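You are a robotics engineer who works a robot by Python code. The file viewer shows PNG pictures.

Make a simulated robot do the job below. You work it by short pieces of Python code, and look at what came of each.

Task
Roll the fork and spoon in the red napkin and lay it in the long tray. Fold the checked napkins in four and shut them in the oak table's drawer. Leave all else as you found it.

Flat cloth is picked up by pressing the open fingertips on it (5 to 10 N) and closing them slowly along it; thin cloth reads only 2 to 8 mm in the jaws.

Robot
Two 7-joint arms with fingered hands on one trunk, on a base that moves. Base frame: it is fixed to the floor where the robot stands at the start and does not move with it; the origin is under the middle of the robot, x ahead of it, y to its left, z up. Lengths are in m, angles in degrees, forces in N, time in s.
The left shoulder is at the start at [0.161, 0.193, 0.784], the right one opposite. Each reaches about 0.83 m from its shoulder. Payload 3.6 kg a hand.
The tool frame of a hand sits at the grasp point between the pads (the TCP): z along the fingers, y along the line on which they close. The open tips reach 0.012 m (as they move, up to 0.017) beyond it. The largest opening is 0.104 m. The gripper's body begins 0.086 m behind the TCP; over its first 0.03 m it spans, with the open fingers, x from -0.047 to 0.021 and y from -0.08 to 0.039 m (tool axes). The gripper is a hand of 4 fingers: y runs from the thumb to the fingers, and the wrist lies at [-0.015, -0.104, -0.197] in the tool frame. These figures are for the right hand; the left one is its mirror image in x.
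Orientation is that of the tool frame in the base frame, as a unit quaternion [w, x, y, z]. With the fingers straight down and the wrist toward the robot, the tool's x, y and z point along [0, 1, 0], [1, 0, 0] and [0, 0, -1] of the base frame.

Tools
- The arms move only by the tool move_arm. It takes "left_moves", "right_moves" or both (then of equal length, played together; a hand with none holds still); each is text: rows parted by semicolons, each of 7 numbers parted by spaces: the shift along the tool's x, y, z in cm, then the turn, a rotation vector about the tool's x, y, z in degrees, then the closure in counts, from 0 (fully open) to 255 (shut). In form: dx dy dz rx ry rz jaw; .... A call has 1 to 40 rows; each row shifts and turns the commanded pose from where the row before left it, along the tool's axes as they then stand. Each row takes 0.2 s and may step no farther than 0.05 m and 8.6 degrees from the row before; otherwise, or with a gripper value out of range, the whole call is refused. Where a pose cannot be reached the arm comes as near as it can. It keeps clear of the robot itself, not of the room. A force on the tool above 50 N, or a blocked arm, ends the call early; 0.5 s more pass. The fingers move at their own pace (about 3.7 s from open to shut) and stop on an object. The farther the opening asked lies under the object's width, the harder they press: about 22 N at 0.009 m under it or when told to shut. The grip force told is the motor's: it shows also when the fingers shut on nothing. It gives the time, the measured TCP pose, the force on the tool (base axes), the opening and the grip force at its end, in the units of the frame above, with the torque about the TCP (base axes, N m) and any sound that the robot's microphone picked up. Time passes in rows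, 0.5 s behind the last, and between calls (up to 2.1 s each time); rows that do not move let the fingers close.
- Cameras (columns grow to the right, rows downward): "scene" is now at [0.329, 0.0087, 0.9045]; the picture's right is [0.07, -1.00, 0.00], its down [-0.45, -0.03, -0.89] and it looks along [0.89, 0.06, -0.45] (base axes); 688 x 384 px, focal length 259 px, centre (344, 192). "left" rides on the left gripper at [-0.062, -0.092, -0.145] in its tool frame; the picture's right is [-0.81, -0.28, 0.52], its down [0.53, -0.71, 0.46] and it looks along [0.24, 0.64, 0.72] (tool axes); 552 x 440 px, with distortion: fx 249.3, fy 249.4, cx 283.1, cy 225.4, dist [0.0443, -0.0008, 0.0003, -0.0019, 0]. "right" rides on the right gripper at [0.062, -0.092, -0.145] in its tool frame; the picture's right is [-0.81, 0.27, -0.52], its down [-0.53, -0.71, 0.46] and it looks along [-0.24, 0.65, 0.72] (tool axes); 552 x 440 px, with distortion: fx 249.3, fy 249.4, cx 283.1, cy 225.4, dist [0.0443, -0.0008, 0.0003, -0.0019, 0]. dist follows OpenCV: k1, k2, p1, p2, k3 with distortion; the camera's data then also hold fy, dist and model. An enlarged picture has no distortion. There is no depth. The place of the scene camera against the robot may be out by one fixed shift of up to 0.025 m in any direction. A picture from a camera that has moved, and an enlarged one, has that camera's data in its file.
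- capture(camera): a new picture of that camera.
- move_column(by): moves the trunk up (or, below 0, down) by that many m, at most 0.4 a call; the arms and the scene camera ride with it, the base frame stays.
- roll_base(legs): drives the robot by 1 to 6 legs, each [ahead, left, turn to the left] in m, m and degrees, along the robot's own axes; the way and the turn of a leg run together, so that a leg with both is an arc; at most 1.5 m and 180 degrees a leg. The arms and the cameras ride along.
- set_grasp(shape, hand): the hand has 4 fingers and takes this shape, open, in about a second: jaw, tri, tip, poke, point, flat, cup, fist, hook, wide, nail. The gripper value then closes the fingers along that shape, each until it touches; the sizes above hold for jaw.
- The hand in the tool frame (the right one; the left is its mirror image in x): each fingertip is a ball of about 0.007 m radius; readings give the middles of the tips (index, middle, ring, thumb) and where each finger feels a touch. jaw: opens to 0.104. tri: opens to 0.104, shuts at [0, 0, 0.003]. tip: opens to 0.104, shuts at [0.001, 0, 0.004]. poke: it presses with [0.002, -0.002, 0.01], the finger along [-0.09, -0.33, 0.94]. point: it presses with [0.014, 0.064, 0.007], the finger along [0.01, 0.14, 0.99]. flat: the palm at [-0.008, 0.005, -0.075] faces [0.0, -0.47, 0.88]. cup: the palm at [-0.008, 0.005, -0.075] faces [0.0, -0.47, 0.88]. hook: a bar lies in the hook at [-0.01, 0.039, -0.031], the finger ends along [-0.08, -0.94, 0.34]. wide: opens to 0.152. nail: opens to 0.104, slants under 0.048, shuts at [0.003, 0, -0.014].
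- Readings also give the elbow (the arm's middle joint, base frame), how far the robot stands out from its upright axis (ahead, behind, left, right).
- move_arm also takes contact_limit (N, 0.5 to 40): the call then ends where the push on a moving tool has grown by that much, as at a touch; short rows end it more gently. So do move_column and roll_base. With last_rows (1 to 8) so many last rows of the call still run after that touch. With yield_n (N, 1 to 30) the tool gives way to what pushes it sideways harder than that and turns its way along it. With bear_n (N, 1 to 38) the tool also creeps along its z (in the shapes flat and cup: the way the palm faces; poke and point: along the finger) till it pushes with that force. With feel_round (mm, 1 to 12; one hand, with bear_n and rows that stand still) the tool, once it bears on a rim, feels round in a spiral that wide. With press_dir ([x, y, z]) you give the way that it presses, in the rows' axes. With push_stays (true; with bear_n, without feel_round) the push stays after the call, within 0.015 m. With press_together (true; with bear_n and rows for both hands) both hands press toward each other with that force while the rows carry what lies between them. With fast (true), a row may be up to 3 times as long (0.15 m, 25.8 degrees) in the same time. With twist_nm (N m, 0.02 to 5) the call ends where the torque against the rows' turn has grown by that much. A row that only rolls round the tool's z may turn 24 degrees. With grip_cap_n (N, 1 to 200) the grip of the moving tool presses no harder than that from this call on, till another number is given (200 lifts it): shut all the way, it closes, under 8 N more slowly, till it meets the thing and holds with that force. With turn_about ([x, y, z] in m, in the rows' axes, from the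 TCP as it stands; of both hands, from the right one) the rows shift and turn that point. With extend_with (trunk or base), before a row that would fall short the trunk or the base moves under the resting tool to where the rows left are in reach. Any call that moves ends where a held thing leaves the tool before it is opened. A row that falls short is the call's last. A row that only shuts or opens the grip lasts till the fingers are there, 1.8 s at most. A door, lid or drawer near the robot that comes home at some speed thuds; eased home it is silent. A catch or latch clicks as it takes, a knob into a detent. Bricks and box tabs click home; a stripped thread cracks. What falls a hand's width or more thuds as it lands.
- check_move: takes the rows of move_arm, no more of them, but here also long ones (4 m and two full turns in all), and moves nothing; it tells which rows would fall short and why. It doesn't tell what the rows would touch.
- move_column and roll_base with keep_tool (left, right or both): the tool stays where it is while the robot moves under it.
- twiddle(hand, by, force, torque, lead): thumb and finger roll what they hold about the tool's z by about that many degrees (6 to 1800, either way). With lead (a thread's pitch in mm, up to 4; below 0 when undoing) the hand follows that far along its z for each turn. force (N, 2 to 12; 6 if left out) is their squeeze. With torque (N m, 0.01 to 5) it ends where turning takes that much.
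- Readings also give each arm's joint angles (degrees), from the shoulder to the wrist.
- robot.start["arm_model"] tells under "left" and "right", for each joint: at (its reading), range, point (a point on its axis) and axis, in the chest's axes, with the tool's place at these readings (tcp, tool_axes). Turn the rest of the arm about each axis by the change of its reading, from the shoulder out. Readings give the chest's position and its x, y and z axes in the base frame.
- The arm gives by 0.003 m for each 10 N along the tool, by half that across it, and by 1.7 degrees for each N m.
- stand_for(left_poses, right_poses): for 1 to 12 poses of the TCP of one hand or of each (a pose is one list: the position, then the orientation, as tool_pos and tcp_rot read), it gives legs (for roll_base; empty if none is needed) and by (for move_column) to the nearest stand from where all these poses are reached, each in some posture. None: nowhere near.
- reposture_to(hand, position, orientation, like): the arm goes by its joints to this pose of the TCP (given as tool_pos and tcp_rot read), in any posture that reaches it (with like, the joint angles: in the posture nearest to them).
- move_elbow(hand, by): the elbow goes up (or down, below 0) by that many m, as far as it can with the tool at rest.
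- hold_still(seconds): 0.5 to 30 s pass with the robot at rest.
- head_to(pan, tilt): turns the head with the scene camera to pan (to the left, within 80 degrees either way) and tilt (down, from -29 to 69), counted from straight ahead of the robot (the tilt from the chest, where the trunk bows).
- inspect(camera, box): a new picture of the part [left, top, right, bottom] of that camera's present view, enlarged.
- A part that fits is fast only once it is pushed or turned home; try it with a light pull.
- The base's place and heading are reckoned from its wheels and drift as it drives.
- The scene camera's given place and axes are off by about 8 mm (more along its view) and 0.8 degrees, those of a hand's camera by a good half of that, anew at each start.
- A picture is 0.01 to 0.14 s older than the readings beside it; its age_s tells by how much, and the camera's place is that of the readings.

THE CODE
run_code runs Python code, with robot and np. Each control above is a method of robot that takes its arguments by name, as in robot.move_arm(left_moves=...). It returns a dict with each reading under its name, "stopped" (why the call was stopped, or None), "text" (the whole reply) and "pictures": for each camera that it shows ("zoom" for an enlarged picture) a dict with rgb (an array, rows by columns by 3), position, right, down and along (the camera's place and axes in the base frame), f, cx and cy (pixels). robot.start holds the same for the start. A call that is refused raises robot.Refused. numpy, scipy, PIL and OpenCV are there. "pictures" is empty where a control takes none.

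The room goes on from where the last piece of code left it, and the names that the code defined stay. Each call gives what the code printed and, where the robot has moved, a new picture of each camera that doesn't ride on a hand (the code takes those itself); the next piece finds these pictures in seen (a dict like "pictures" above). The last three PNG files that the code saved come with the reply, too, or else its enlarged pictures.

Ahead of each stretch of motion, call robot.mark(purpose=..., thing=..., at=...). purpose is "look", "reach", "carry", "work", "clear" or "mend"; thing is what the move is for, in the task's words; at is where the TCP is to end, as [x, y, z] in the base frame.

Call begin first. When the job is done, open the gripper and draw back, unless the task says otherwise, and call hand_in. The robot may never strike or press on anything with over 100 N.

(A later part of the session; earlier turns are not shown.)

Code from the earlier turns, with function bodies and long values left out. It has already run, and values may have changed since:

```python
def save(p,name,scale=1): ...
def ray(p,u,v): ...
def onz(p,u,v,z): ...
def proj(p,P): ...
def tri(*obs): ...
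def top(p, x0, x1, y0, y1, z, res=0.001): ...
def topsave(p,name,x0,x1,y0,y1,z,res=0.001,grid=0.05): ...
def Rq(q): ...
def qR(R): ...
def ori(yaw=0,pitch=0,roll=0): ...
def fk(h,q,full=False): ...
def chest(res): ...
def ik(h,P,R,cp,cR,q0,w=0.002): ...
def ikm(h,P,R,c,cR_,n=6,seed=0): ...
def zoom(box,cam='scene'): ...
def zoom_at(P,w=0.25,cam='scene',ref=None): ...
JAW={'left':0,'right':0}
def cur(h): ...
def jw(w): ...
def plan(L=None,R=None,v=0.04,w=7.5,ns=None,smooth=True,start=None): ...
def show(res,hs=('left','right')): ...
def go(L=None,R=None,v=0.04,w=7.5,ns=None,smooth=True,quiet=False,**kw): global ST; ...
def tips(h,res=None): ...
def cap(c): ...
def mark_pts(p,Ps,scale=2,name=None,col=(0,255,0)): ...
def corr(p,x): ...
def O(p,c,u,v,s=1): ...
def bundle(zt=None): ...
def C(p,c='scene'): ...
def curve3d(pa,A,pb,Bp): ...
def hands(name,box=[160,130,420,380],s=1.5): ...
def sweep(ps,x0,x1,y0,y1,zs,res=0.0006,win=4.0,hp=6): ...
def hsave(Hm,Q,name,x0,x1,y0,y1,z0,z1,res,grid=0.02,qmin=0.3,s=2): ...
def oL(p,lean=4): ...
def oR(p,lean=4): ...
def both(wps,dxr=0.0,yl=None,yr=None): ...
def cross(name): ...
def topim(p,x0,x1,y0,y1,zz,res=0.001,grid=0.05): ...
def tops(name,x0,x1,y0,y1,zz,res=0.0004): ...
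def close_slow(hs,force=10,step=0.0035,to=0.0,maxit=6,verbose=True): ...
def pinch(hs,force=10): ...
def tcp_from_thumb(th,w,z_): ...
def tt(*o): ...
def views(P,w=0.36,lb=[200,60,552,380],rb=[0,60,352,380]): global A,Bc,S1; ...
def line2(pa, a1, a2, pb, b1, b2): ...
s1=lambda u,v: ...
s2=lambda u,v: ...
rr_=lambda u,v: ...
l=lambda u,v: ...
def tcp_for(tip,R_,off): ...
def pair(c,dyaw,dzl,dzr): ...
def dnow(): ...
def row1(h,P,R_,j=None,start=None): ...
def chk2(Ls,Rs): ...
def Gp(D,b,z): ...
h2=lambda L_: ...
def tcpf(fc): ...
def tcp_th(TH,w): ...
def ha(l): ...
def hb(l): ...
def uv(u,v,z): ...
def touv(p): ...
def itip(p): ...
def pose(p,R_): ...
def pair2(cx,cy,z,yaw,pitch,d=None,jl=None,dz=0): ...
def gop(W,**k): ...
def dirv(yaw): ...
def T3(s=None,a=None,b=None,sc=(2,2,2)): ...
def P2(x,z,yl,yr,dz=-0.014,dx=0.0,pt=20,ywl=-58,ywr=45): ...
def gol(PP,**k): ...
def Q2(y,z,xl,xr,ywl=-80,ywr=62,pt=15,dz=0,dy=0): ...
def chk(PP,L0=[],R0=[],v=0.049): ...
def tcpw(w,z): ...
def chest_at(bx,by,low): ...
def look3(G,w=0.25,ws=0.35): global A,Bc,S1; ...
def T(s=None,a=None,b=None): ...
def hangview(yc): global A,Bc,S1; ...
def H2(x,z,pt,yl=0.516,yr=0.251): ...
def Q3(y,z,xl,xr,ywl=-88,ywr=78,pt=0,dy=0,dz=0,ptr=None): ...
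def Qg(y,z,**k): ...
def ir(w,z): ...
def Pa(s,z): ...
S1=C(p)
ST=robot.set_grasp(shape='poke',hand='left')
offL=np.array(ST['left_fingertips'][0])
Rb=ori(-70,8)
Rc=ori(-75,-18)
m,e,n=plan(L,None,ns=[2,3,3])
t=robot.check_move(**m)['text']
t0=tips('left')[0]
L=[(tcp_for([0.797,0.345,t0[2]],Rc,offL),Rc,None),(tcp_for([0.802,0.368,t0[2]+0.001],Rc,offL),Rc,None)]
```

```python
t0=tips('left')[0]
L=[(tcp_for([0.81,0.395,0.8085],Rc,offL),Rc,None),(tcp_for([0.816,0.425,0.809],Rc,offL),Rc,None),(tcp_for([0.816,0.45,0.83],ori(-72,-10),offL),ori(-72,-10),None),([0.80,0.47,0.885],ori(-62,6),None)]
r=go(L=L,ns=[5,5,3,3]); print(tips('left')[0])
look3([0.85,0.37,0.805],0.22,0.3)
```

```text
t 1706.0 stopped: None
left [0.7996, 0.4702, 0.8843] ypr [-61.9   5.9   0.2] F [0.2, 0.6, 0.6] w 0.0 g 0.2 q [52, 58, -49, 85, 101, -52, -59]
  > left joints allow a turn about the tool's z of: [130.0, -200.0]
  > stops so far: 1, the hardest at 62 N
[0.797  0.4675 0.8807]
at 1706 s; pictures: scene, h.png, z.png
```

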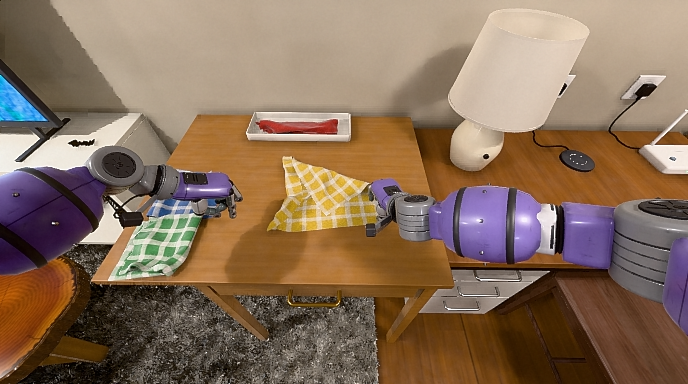

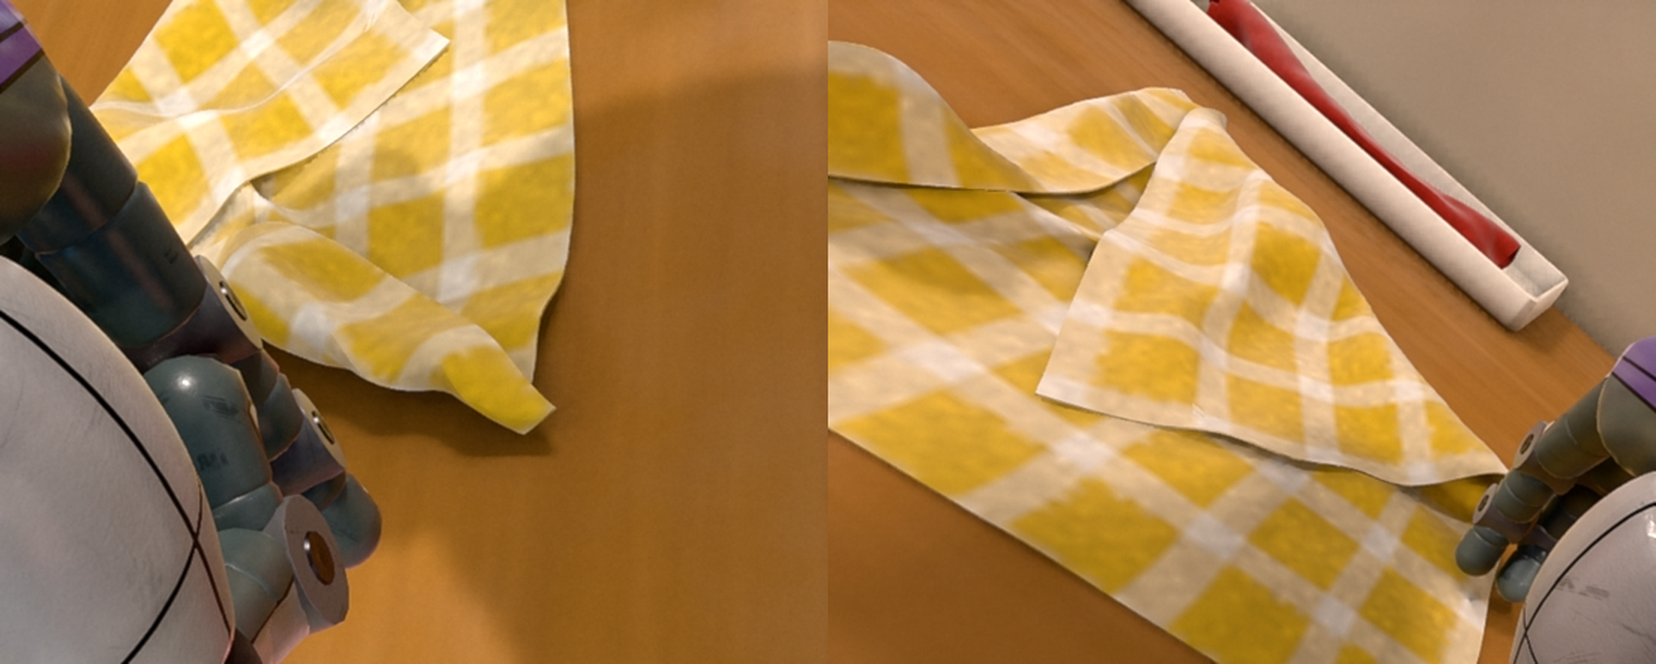

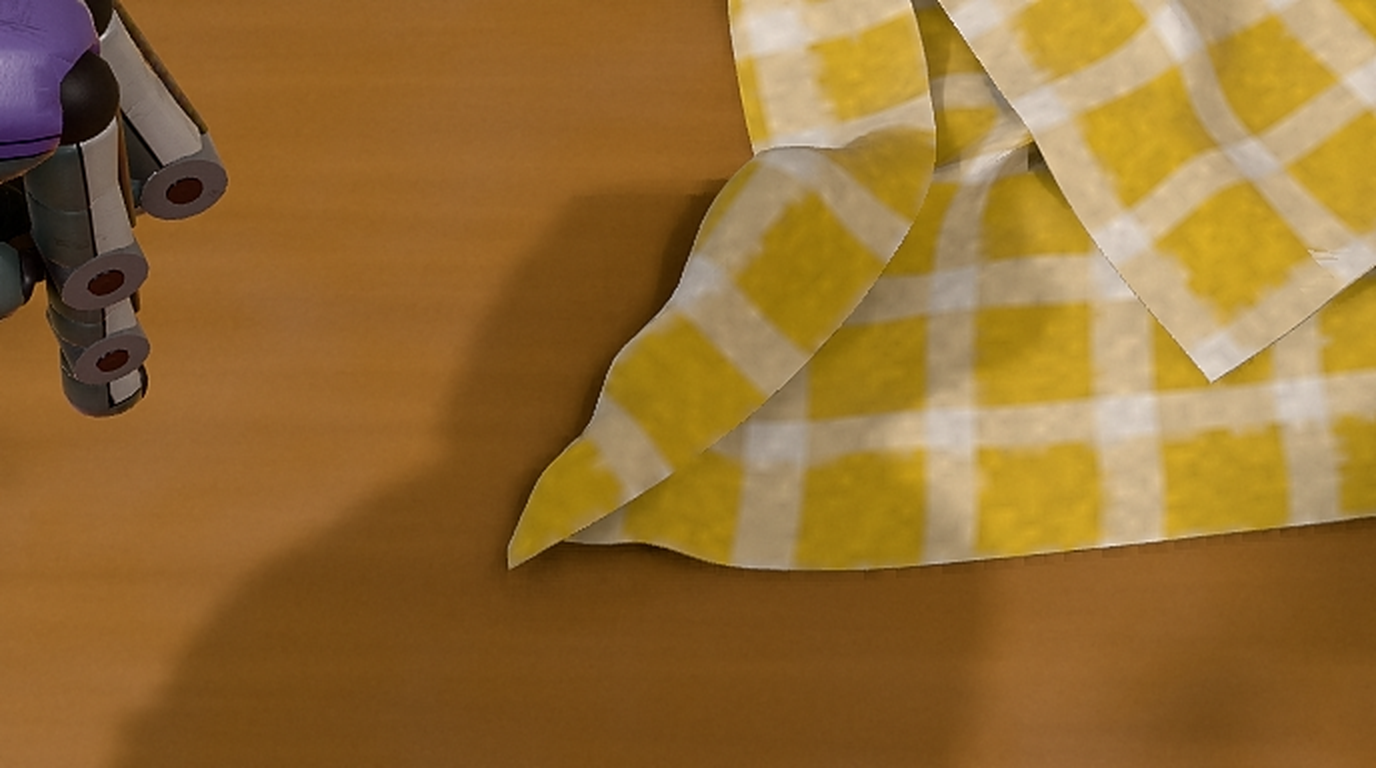

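```python
for nm,s,a in [('tip',(509,570),(556,409)),('s1',(645,490),(478,328)),('s2',(795,372),(405,285)),('s3',(915,225),(320,233)),('bend',(512,540),(524,434)),('F',(565,541),(532,378))]:
    print(nm,T(s=s,a=a))
topsave(S1,'t.png',0.78,1.0,0.22,0.44,0.808,res=0.0003,grid=0.02)
```

```text
tip ([0.8007, 0.4069, 0.8089], [0.0003, 0.0003])
s1 ([0.822, 0.3818, 0.8098], [0.0018, 0.0018])
s2 ([0.8554, 0.3555, 0.802], [0.0006, 0.0006])
s3 ([0.8897, 0.3317, 0.8072], [0.0032, 0.0032])
bend ([0.8108, 0.4094, 0.8042], [0.0002, 0.0002])
F ([0.8085, 0.3969, 0.8078], [0.0002, 0.0002])
at 1706 s; pictures: t.png
```

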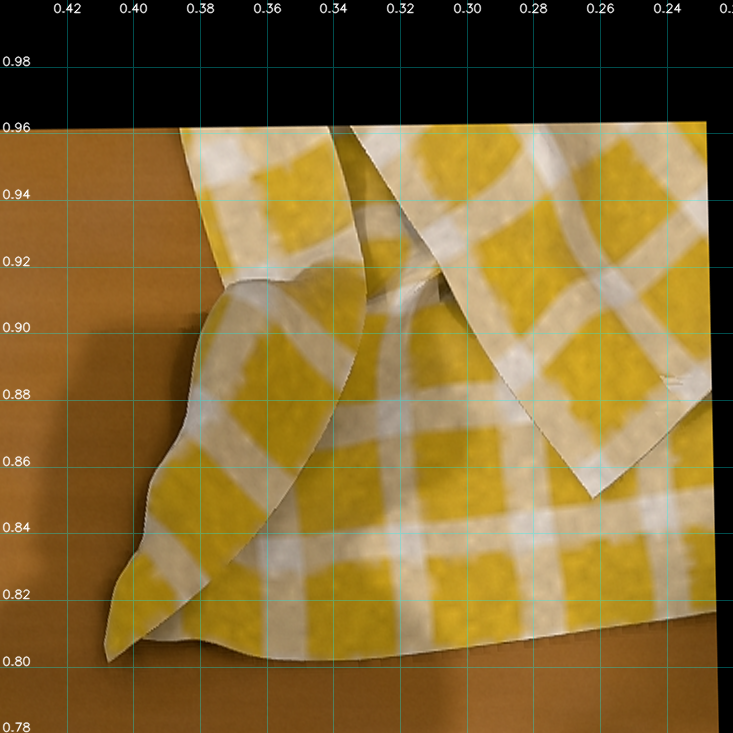

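```python
Rc=ori(-75,-20); Rd=ori(-68,-20)
L=[(tcp_for([0.815,0.362,0.845],Rc,offL),ori(-72,-12),None),(tcp_for([0.8185,0.358,0.8095],Rc,offL),Rc,None)]
L2=[(tcp_for([0.826,0.385,0.809],Rc,offL),Rc,None),(tcp_for([0.848,0.407,0.811],Rd,offL),Rd,None),(tcp_for([0.872,0.43,0.812],Rd,offL),Rd,None),(tcp_for([0.875,0.455,0.83],Rd,offL),ori(-64,-10),None),([0.82,0.47,0.885],ori(-58,4),None)]
m,e,n=plan(L+L2,None,ns=[4,4,5,4,4,3,3]); t=robot.check_move(**m)['text']; print(t[:300])
if 'every row' in t[:30]:
    robot.mark(purpose='work',thing='yellow checked napkin',at=[0.875,0.43,0.815])
    r=go(L=L,ns=[4,4],quiet=True); print(tips('left')[0],ST['left_force'])
    r=go(L=L2,ns=[5,4,4,3,3]); print(tips('left')[0])
    look3([0.87,0.37,0.805],0.25,0.35)
```

```text
every row is in reach
left fingertips at the last pose, as now bent (base frame): [[0.818, 0.467, 0.882], [0.824, 0.481, 0.931], [0.836, 0.492, 0.939], [0.812, 0.472, 0.925]]
[0.8175 0.3565 0.809 ] [0.3, 0.3, 1.0]
t 1712.3 stopped: None
left [0.8194, 0.4705, 0.8846] ypr [-58.    4.    0.2] F [0.4, 0.2, 0.7] w 0.0 g 0.0 q [55, 55, -49, 82, 96, -53, -52]
  > right_touch: [-, -, -, [0.0036, -0.0315, 0.0127]]
  > left joints allow a turn about the tool's z of: [120.0, -210.0]
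  > stops so far: 1, the hardest at 62 N
[0.817  0.4679 0.8816]
at 1712 s; pictures: scene, h.png, z.png
```

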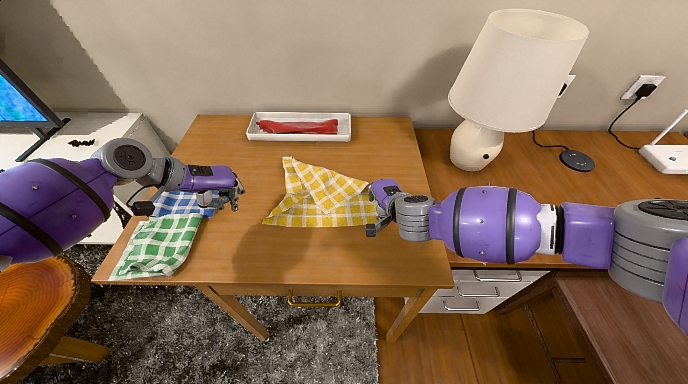

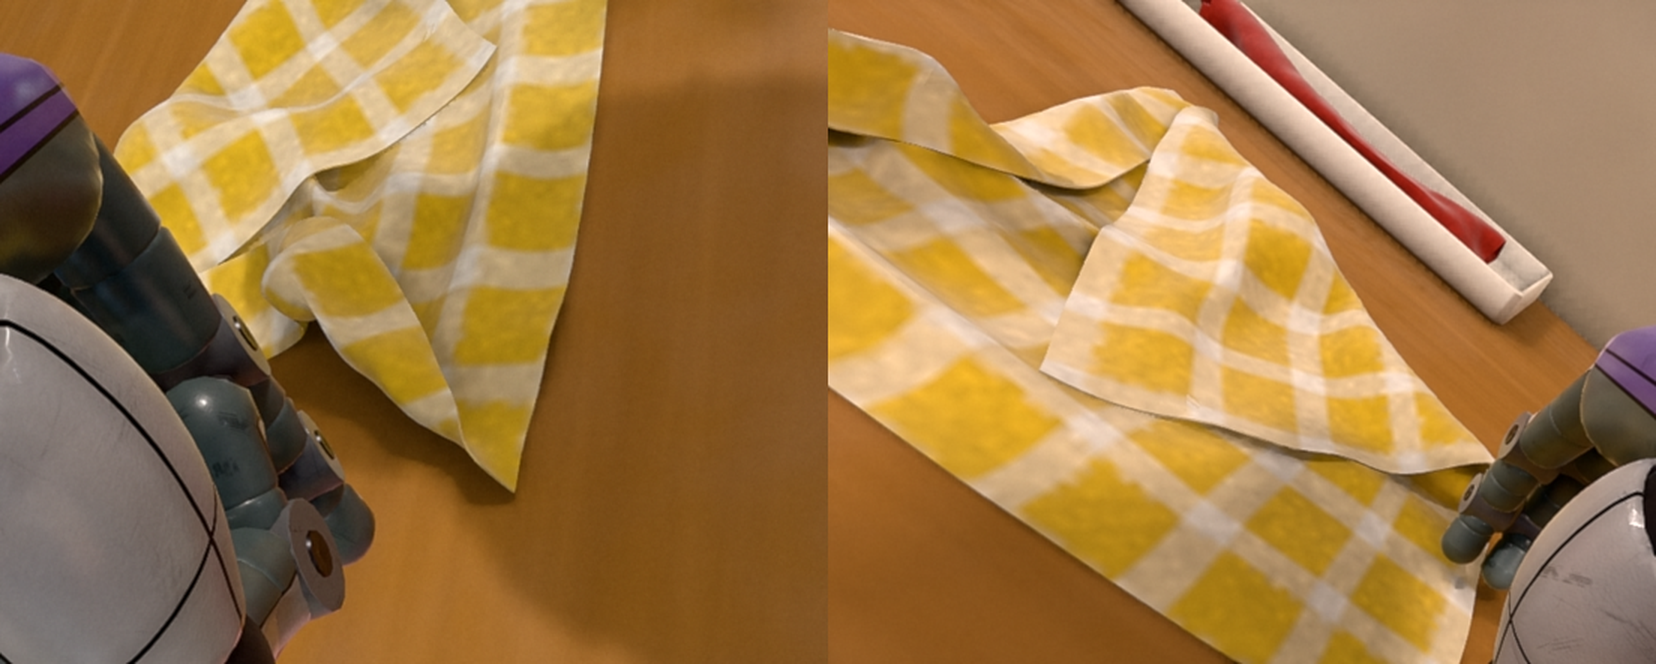

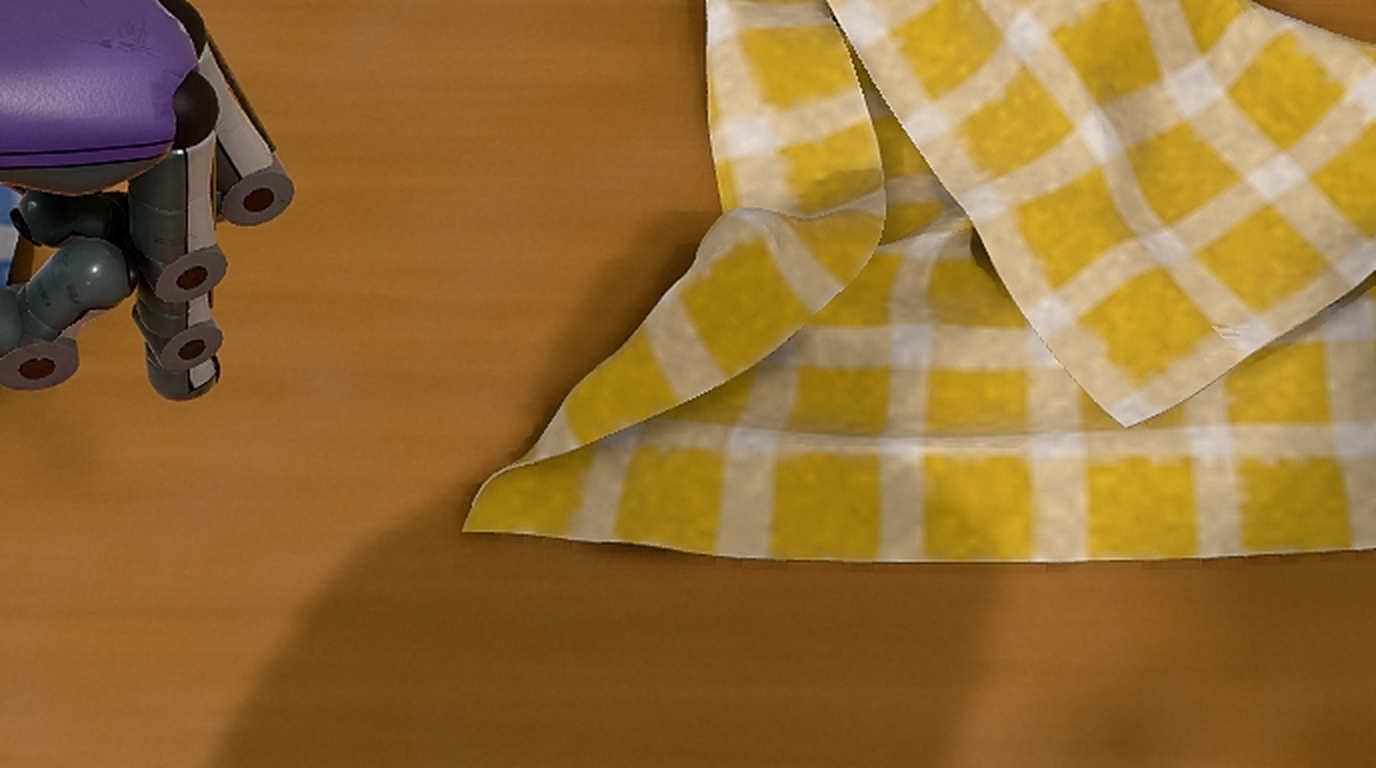

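```python
print('CC',T(s=(463,532),a=(514,492)))
ST=robot.set_grasp(shape='jaw',hand='left'); JAW['left']=0
tr=tips('right')[3]; offR=np.array(ST['right_fingertips'][3]); print(tr,offR)
Rr=ori(50,-0.3)
tt0=np.array([tr[0]-0.001,tr[1]-0.001,0.8125])
R=[(tcp_for(tt0+[0,0,0.002],ori(30,12),offR),ori(30,12),None),(tcp_for(tt0,Rr,offR),Rr,None)]
L=[([0.825,0.45,0.88],ori(-70,3),jw(0.07)),([0.83,0.42,0.87],ori(-80,2),jw(0.042))]
m,e,n=plan(L,R,ns=[4,5]); t=robot.check_move(**m)['text']; print(t[:400])
if 'every row' in t[:30]:
    robot.mark(purpose='reach',thing='yellow checked napkin',at=list(R[-1][0]))
    r=go(L=L,R=R,ns=[4,5]); print(tips('right'))
    look3([0.86,0.2,0.805],0.3,0.45)
```

```text
CC ([0.8259, 0.4266, 0.8032], [0.0003, 0.0003])
[0.8424 0.1242 0.8096] [ 0.0004 -0.0297  0.0026]
every row is in reach
left fingertips at the last pose, as now bent (base frame): [[0.834, 0.365, 0.868], [0.851, 0.365, 0.868], [0.866, 0.374, 0.87], [0.819, 0.477, 0.866]]
right fingertips at the last pose, as now bent (base frame): [[0.874, 0.17, 0.808], [0.886, 0.158, 0.808], [0.901, 0.149, 0.812], [0.842, 0.122, 0.809]]
t 1715.7 stopped: None
left [0.83, 0.4193, 0.8696] ypr [-79.9   2.    0.2] F [0.0, 0.2, 0.8] w 0.0406 g 0.2 q [63, 42, -52, 69, 96, -68, -72]
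right [0.8607, 0.1449, 0.8126] ypr [49.8 -0.1 -0. ] F [-0.2, -1.0, 0.2] w 0.0419 g 0.1 q [105, 17, -145, 74, 42, 1, 67]
  > left joints allow a turn about the tool's z of: [60.0, -240.0]
  > right joints allow a turn about the tool's z of: [140.0, -50.0]
  > stops so far: 1, the hardest at 62 N
[[0.8742 0.1704 0.8081]
 [0.8866 0.1588 0.8086]
 [0.901  0.1484 0.8125]
 [0.8412 0.1225 0.8101]]
at 1716 s; pictures: scene, h.png, z.png
```

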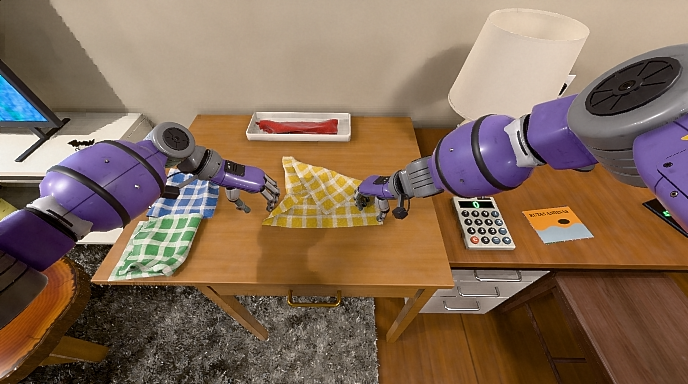

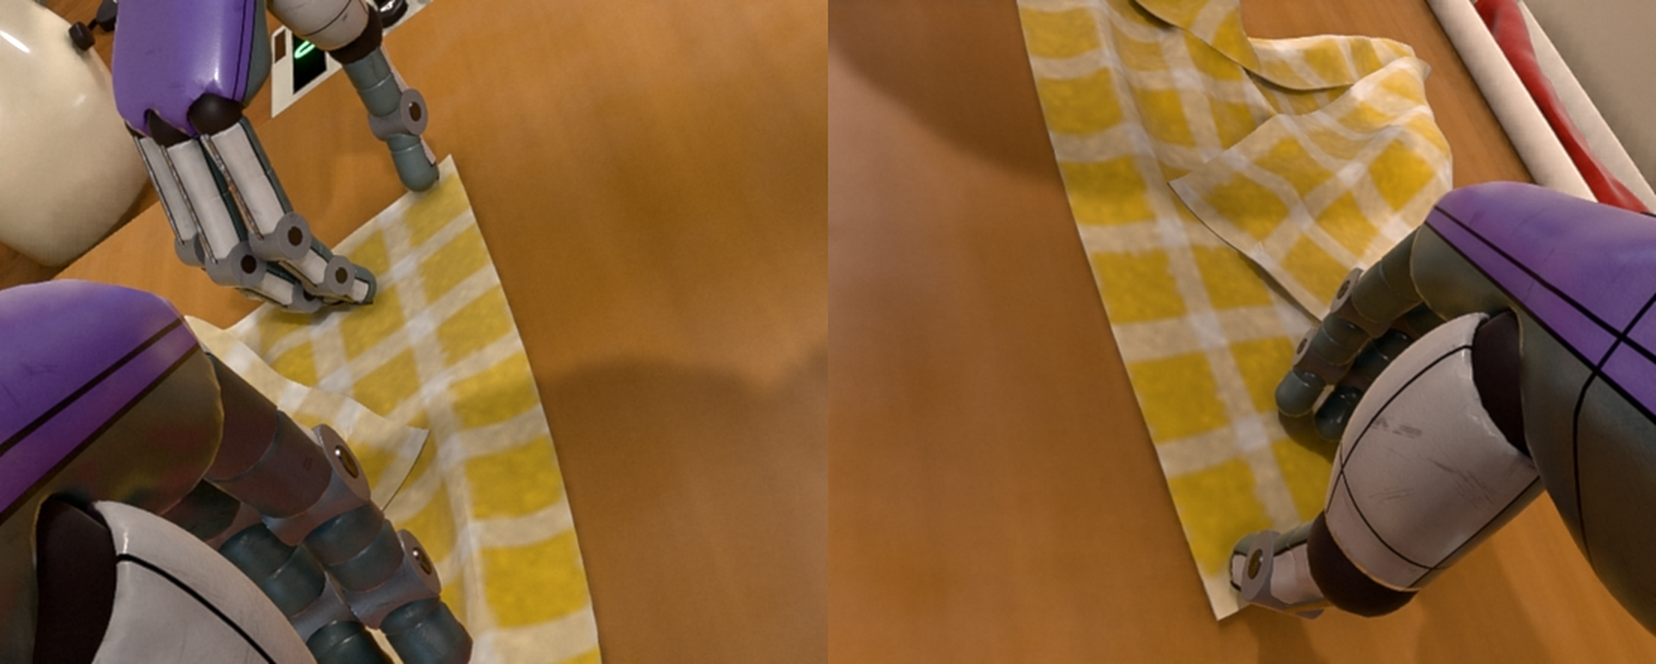

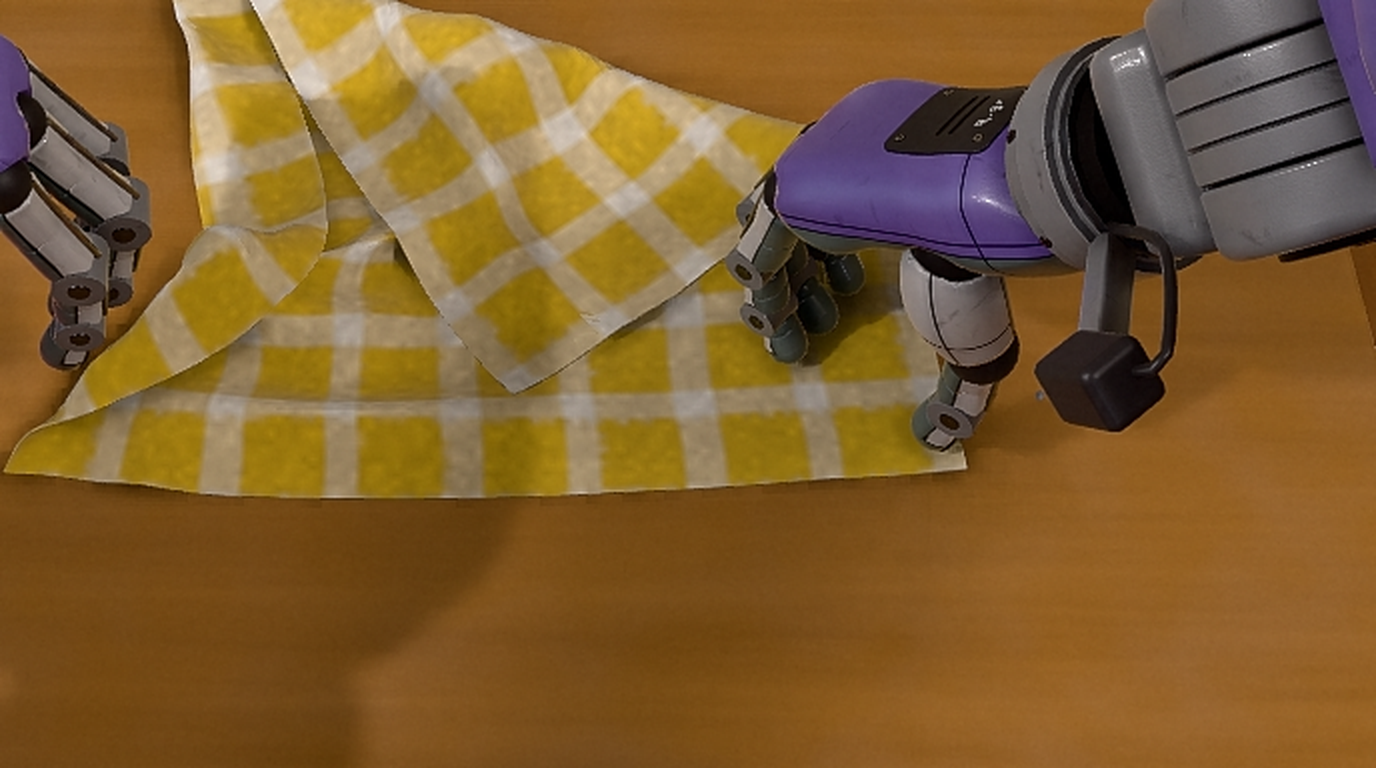

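```python
robot.mark(purpose='work',thing='yellow checked napkin',at=[0.861,0.145,0.812])
r=pinch(['right'],7.5)
look3([0.85,0.27,0.805],0.3,0.45)
```

```text
t 1722.7 stopped: None
right [0.8615, 0.1456, 0.8102] ypr [50.1  0.  -0.1] F [-0.1, -0.5, 8.4] w 0.0078 g 21.7 q [104, 17, -145, 73, 42, 2, 67]
  > left_mean force: [0.44, 0.51, 0.8]
  > right_mean force: [-0.41, -0.15, 7.07]
  > right_touch: [[0.0095, 0.0099, 0.0102], -, -, -]
  > right joints allow a turn about the tool's z of: [140.0, 0.0]
  > stops so far: 1, the hardest at 62 N
[[0.0055, 0.0093, 0.0025], [-0.0101, 0.0091, 0.0032], [-0.0279, 0.0066, -0.0002], [0.0007, -0.0039, 0.0011]]
at 1723 s; pictures: scene, h.png, z.png
```

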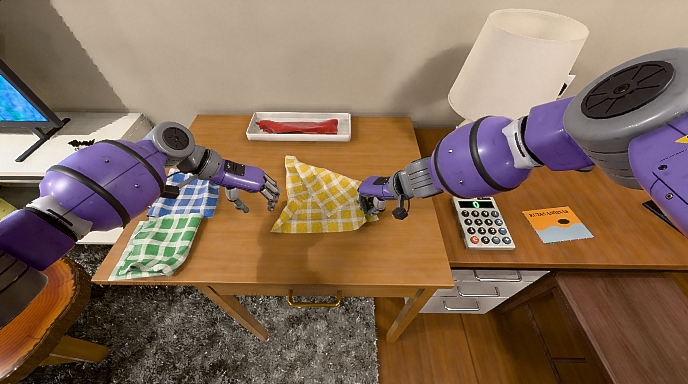

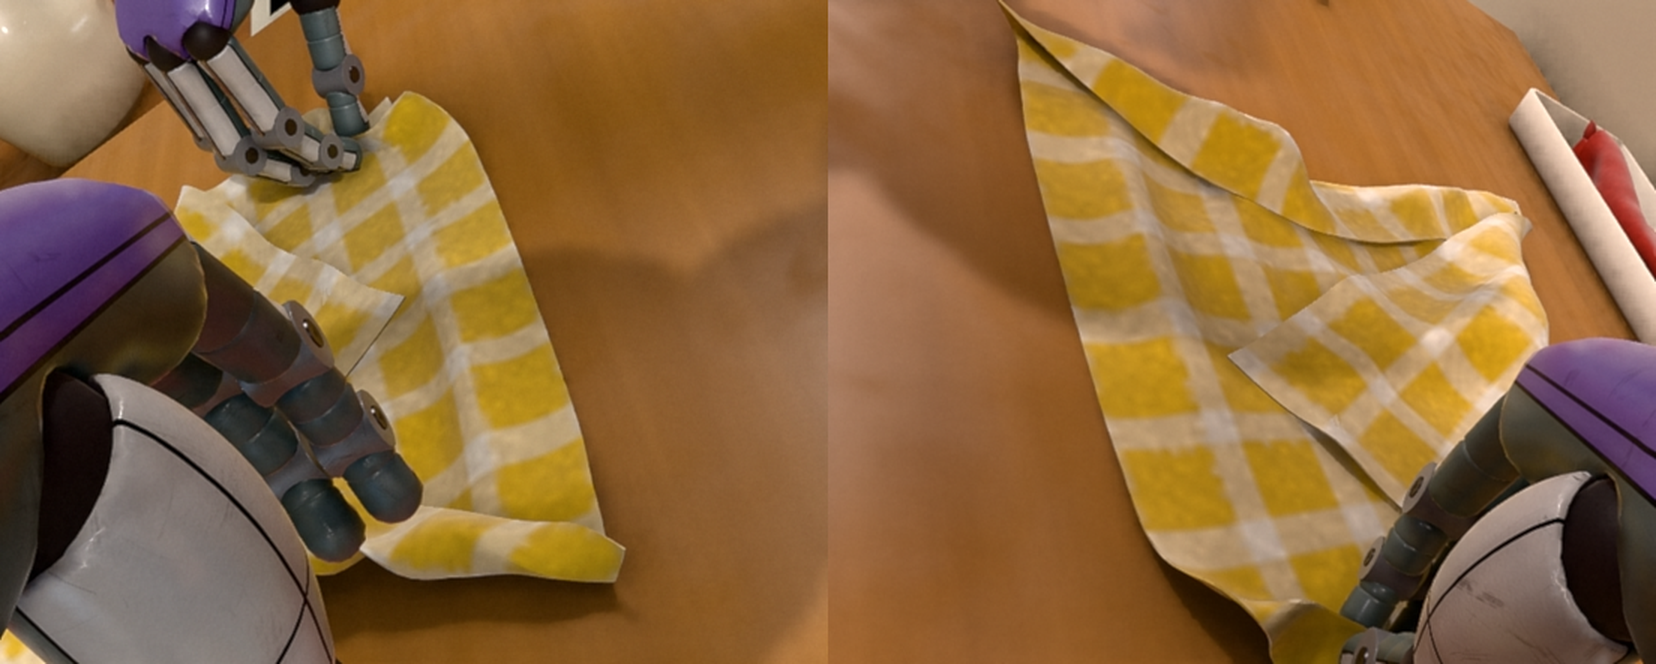

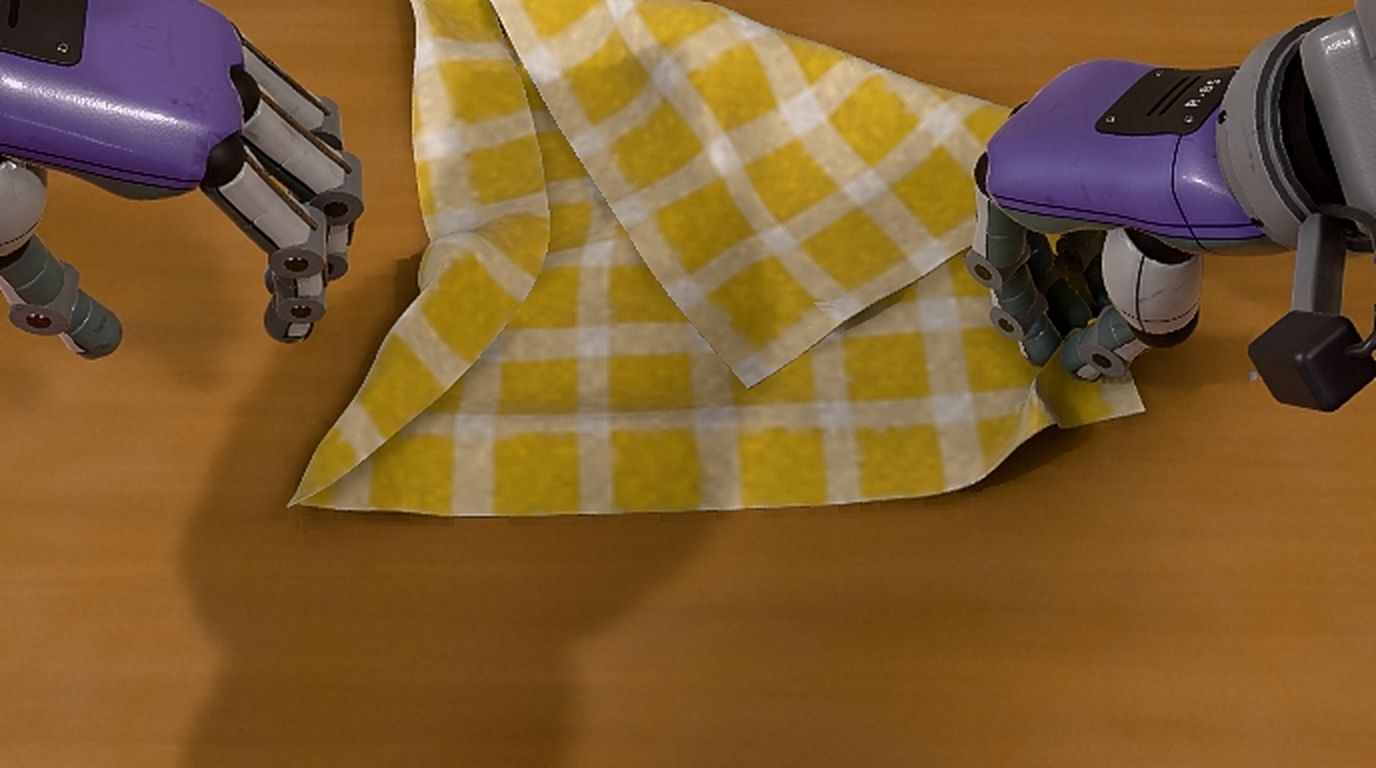

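```python
pr,rr=cur('right')
r=go(R=[([pr[0],pr[1],0.824],None)],ns=[4],grip_cap_n=20,smooth=False); print(ST['right_fingertips'])
if not r['stopped'] and ST['right_gripper_width']>0.002:
    r=go(R=[([pr[0]-0.005,pr[1]+0.012,0.835],ori(50,3))],ns=[3]); print(ST['right_fingertips'])
look3([0.83,0.38,0.805],0.16,0.2)
```

```text
t 1724.0 stopped: None
right [0.8607, 0.1452, 0.8197] ypr [50.1 -0.1 -0.1] F [0.1, -1.2, 0.1] w 0.0067 g 19.8 q [106, 17, -146, 75, 42, 1, 67]
  > right joints allow a turn about the tool's z of: [140.0, 0.0]
  > stops so far: 1, the hardest at 62 N
[[0.0065, 0.0097, 0.0025], [-0.0101, 0.0091, 0.0032], [-0.028, 0.0053, -0.0008], [0.0012, -0.0026, 0.001]]
t 1725.0 stopped: None
right [0.8564, 0.1571, 0.8348] ypr [50.   2.5 -0.1] F [-0.1, -1.0, 0.1] w 0.0067 g 19.9 q [106, 22, -139, 80, 39, -4, 65]
  > right joints allow a turn about the tool's z of: [150.0, -10.0]
  > stops so far: 1, the hardest at 62 N
[[0.0065, 0.0097, 0.0025], [-0.0101, 0.0091, 0.0032], [-0.028, 0.0053, -0.0008], [0.0012, -0.0026, 0.001]]
at 1725 s; pictures: scene, h.png, z.png
```

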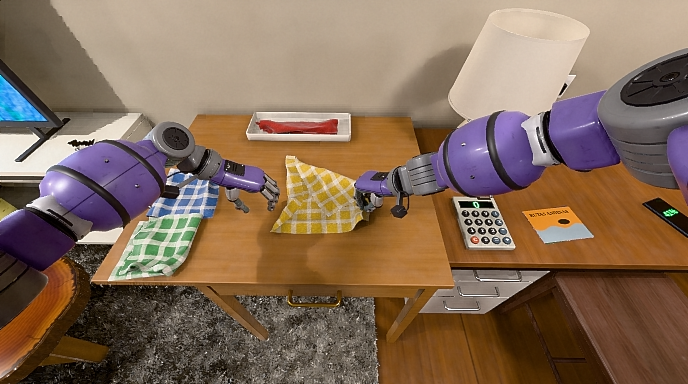

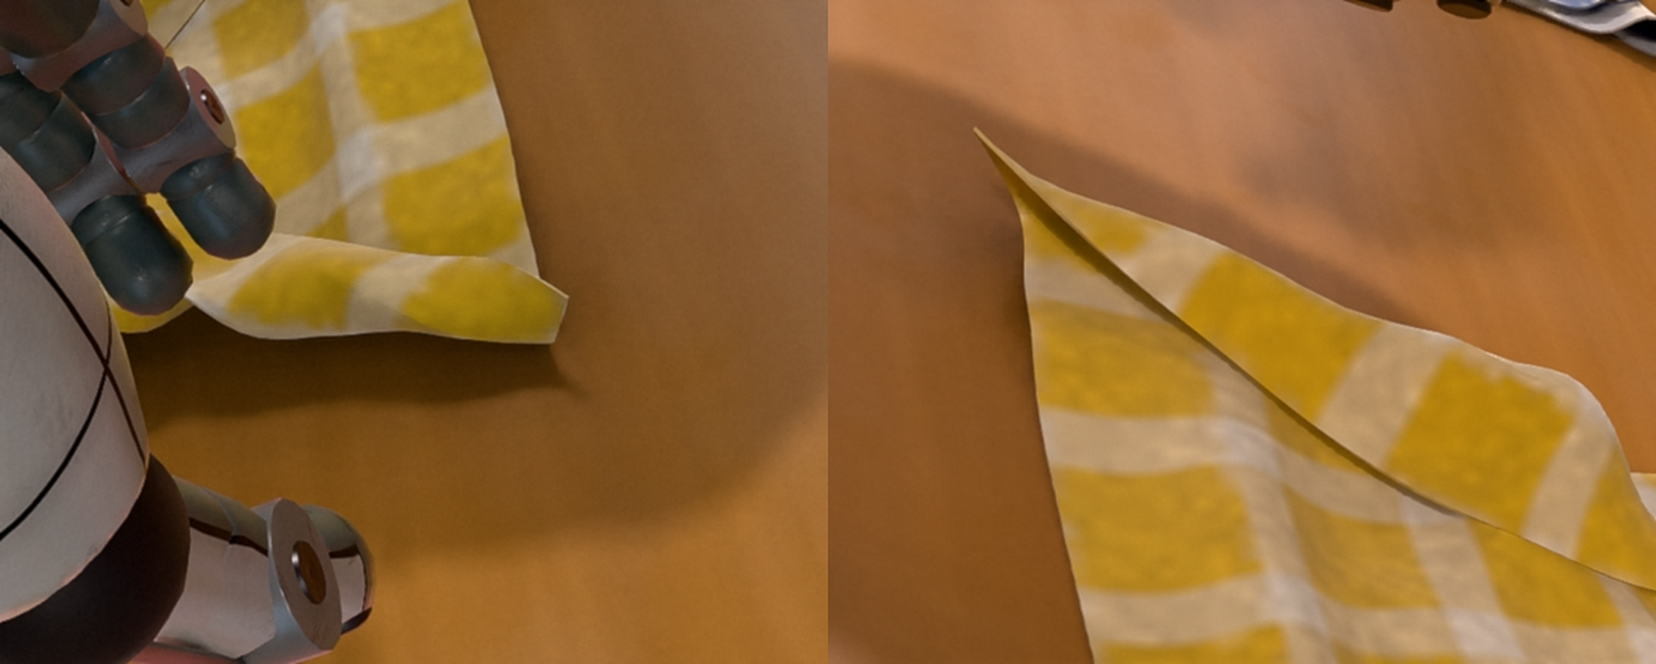

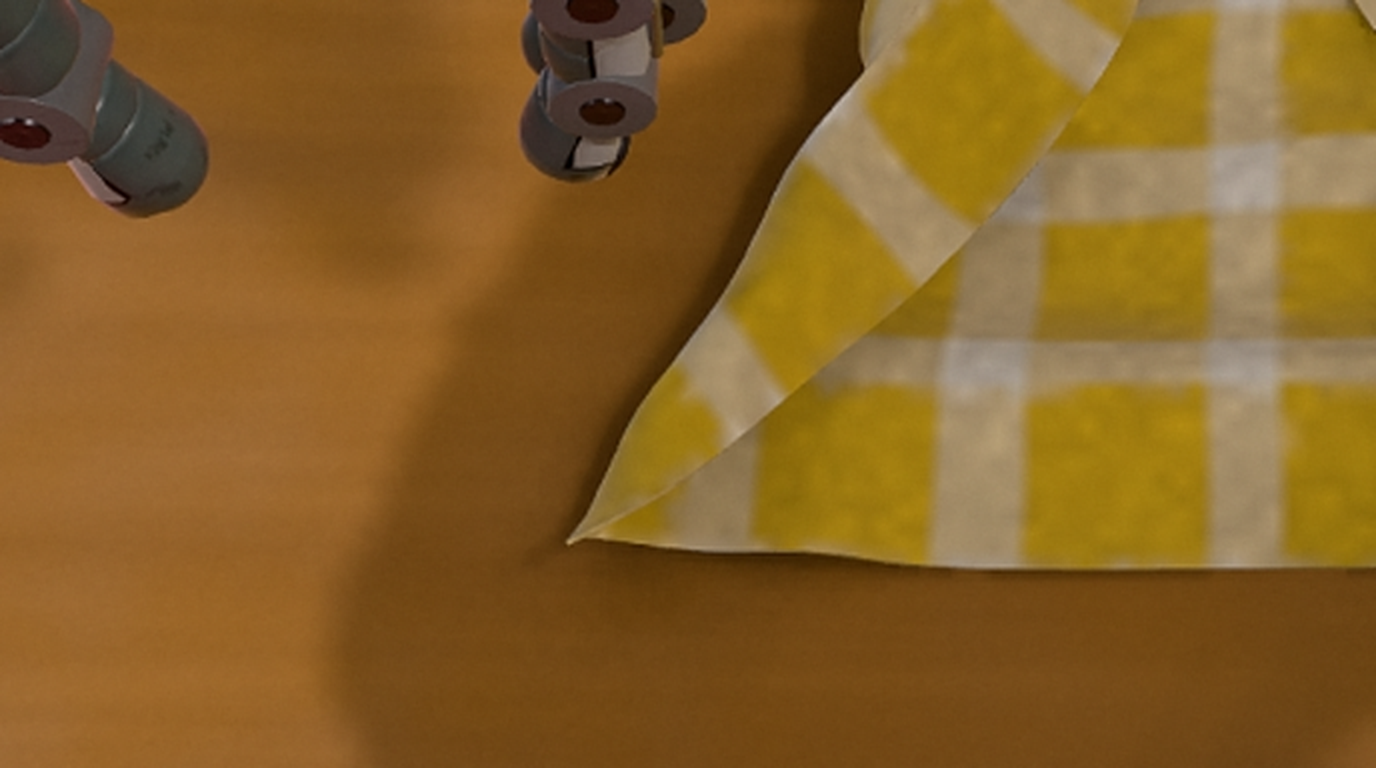

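```python
for nm,s,a,b in [('tip',(568,544),(568,297),(975,128)),('s1a',(725,447),(425,258),(1172,312)),('s1b',(785,398),(385,250),None),('s2',(920,287),(280,233),(1322,428)),('bend',(590,515),(553,343),None)]:
    print(nm,T(s=s,a=a,b=b), T(s=s,a=a))
print([onz(S1,u/2,v/2,0.803) for u,v in [(710,551),(980,569),(1245,568)]])
print(tips('left'))
```

```text
tip ([0.7958, 0.3964, 0.8154], [0.0003, 0.0002, 0.0002]) ([0.7957, 0.3963, 0.8153], [0.0003, 0.0003])
s1a ([0.8211, 0.3759, 0.8075], [0.0056, 0.003, 0.0038]) ([0.817, 0.3775, 0.8126], [0.0032, 0.0032])
s1b ([0.8257, 0.3707, 0.8111], [0.0026, 0.0026]) ([0.8257, 0.3707, 0.8111], [0.0026, 0.0026])
s2 ([0.8481, 0.3543, 0.8071], [0.0028, 0.0039, 0.0013]) ([0.848, 0.3547, 0.8085], [0.0033, 0.0033])
bend ([0.8043, 0.3975, 0.806], [0.0013, 0.0013]) ([0.8043, 0.3975, 0.806], [0.0013, 0.0013])
[array([0.8018, 0.3798, 0.803 ]), array([0.7992, 0.3405, 0.803 ]), array([0.7998, 0.3025, 0.803 ])]
[[0.8299 0.3908 0.8671]
 [0.8458 0.3943 0.8676]
 [0.8616 0.3962 0.8711]
 [0.8255 0.448  0.8654]]
at 1725 s; pictures: none, as the robot has not moved
```

```python
yw=-98; Rl=ori(yw,0.5); offT=np.array(ST['left_fingertips'][3])
th=np.array([0.8205,0.4085,0.8105]); P=tcp_for(th,Rl,offT)
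L=[(P+[0,0.004,0.025],Rl,None),(P,Rl,None)]
m,e,n=plan(L,None,ns=[4,3]); t=robot.check_move(**m)['text']; print(t[:300])
if 'every row' in t[:30]:
    robot.mark(purpose='reach',thing='yellow checked napkin',at=list(P))
    r=go(L=L,ns=[4,3]); print(tips('left'))
    look3([0.82,0.385,0.805],0.16,0.2)
```

```text
every row is in reach
left fingertips at the last pose, as now bent (base frame): [[0.806, 0.353, 0.811], [0.823, 0.351, 0.811], [0.839, 0.348, 0.815], [0.82, 0.409, 0.811]]
t 1726.7 stopped: None
left [0.8159, 0.3806, 0.8139] ypr [-98.1   0.3   0.1] F [0.4, 0.4, 0.8] w 0.0421 g 0.2 q [64, 31, -56, 55, 94, -74, -91]
  > left joints allow a turn about the tool's z of: [30.0, -240.0]
  > stops so far: 1, the hardest at 62 N
[[0.8063 0.3534 0.8103]
 [0.8224 0.3517 0.8108]
 [0.838  0.3484 0.8143]
 [0.8201 0.4091 0.8102]]
at 1727 s; pictures: scene, h.png, z.png
```

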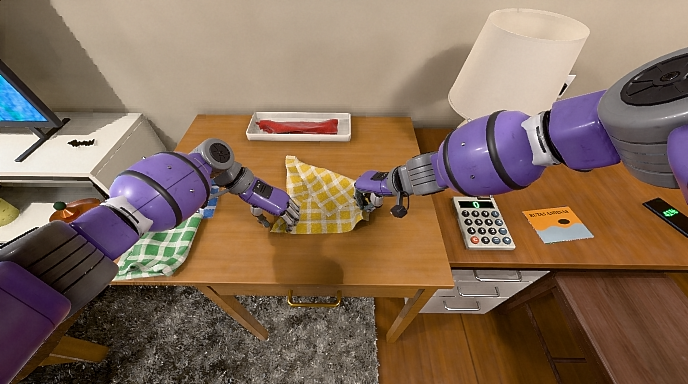

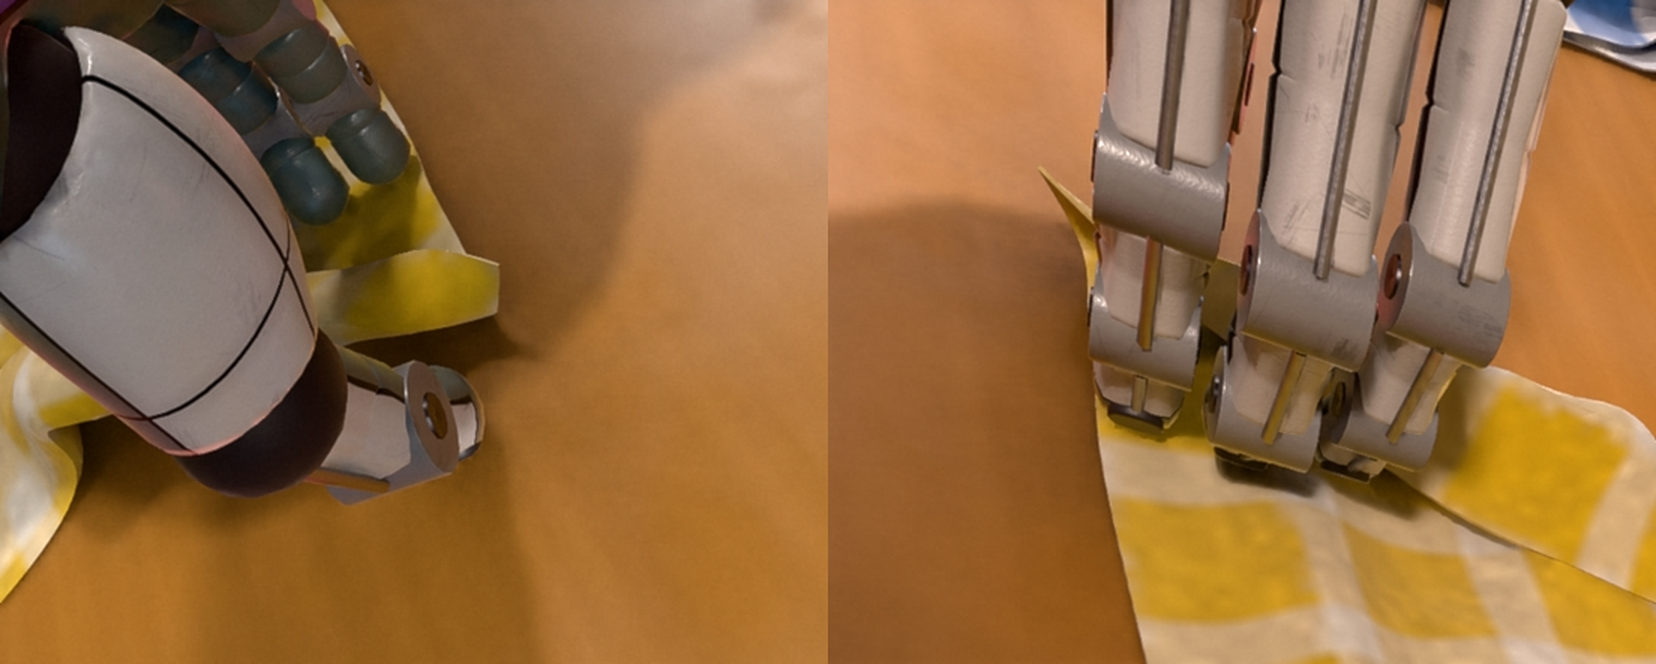

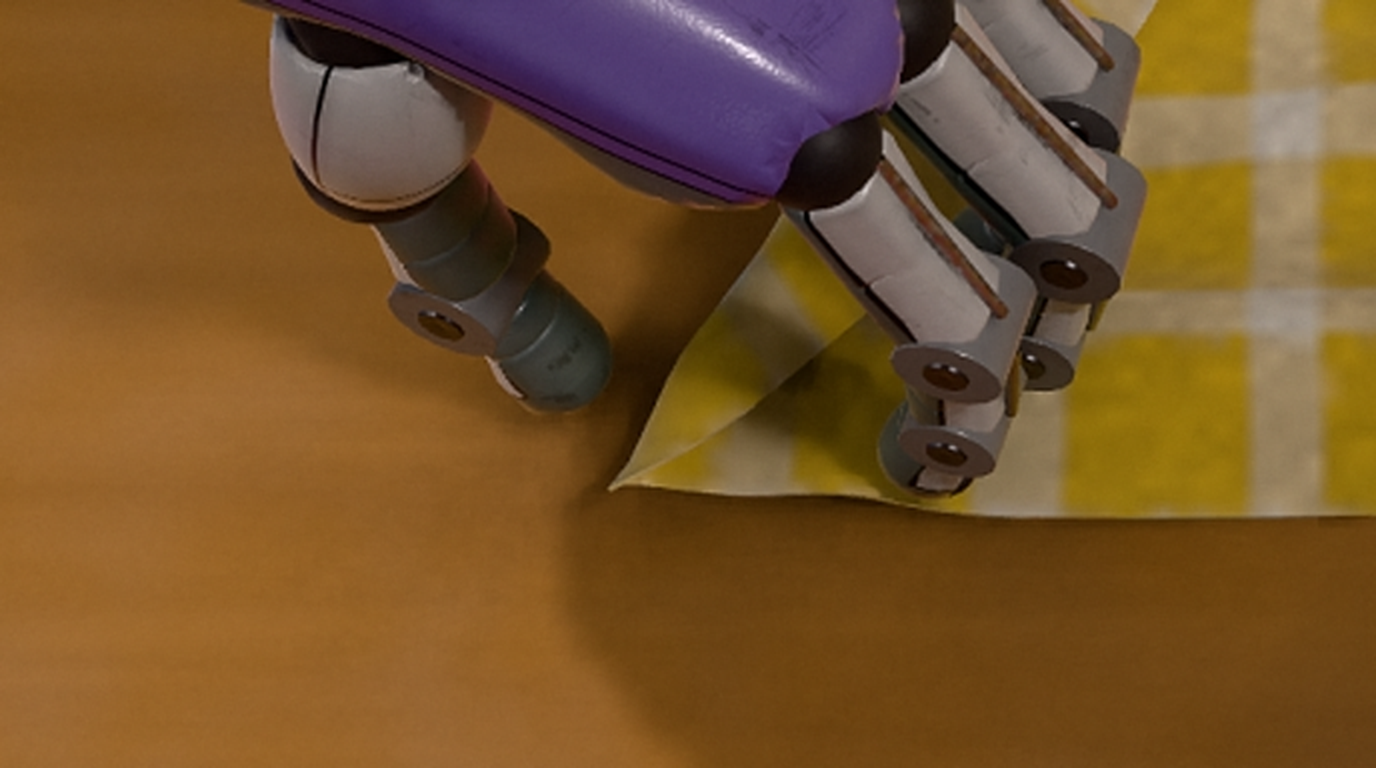

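```python
robot.mark(purpose='work',thing='yellow checked napkin',at=[0.82,0.393,0.813])
r=go(L=[([0.8205,0.3925,0.8133],None,jw(0.012))],ns=[10],smooth=False,grip_cap_n=200); print(tips('left'))
look3([0.82,0.385,0.805],0.16,0.2)
```

```text
t 1729.2 stopped: None
left [0.8208, 0.3915, 0.8131] ypr [-98.1   0.3   0.1] F [0.4, 0.4, 0.9] w 0.0113 g 4.3 q [65, 30, -56, 52, 95, -75, -94]
  > left joints allow a turn about the tool's z of: [30.0, -240.0]
  > stops so far: 1, the hardest at 62 N
[[0.8143 0.3815 0.8098]
 [0.8304 0.3783 0.81  ]
 [0.8462 0.3773 0.8135]
 [0.8204 0.3944 0.8132]]
at 1730 s; pictures: scene, h.png, z.png
```

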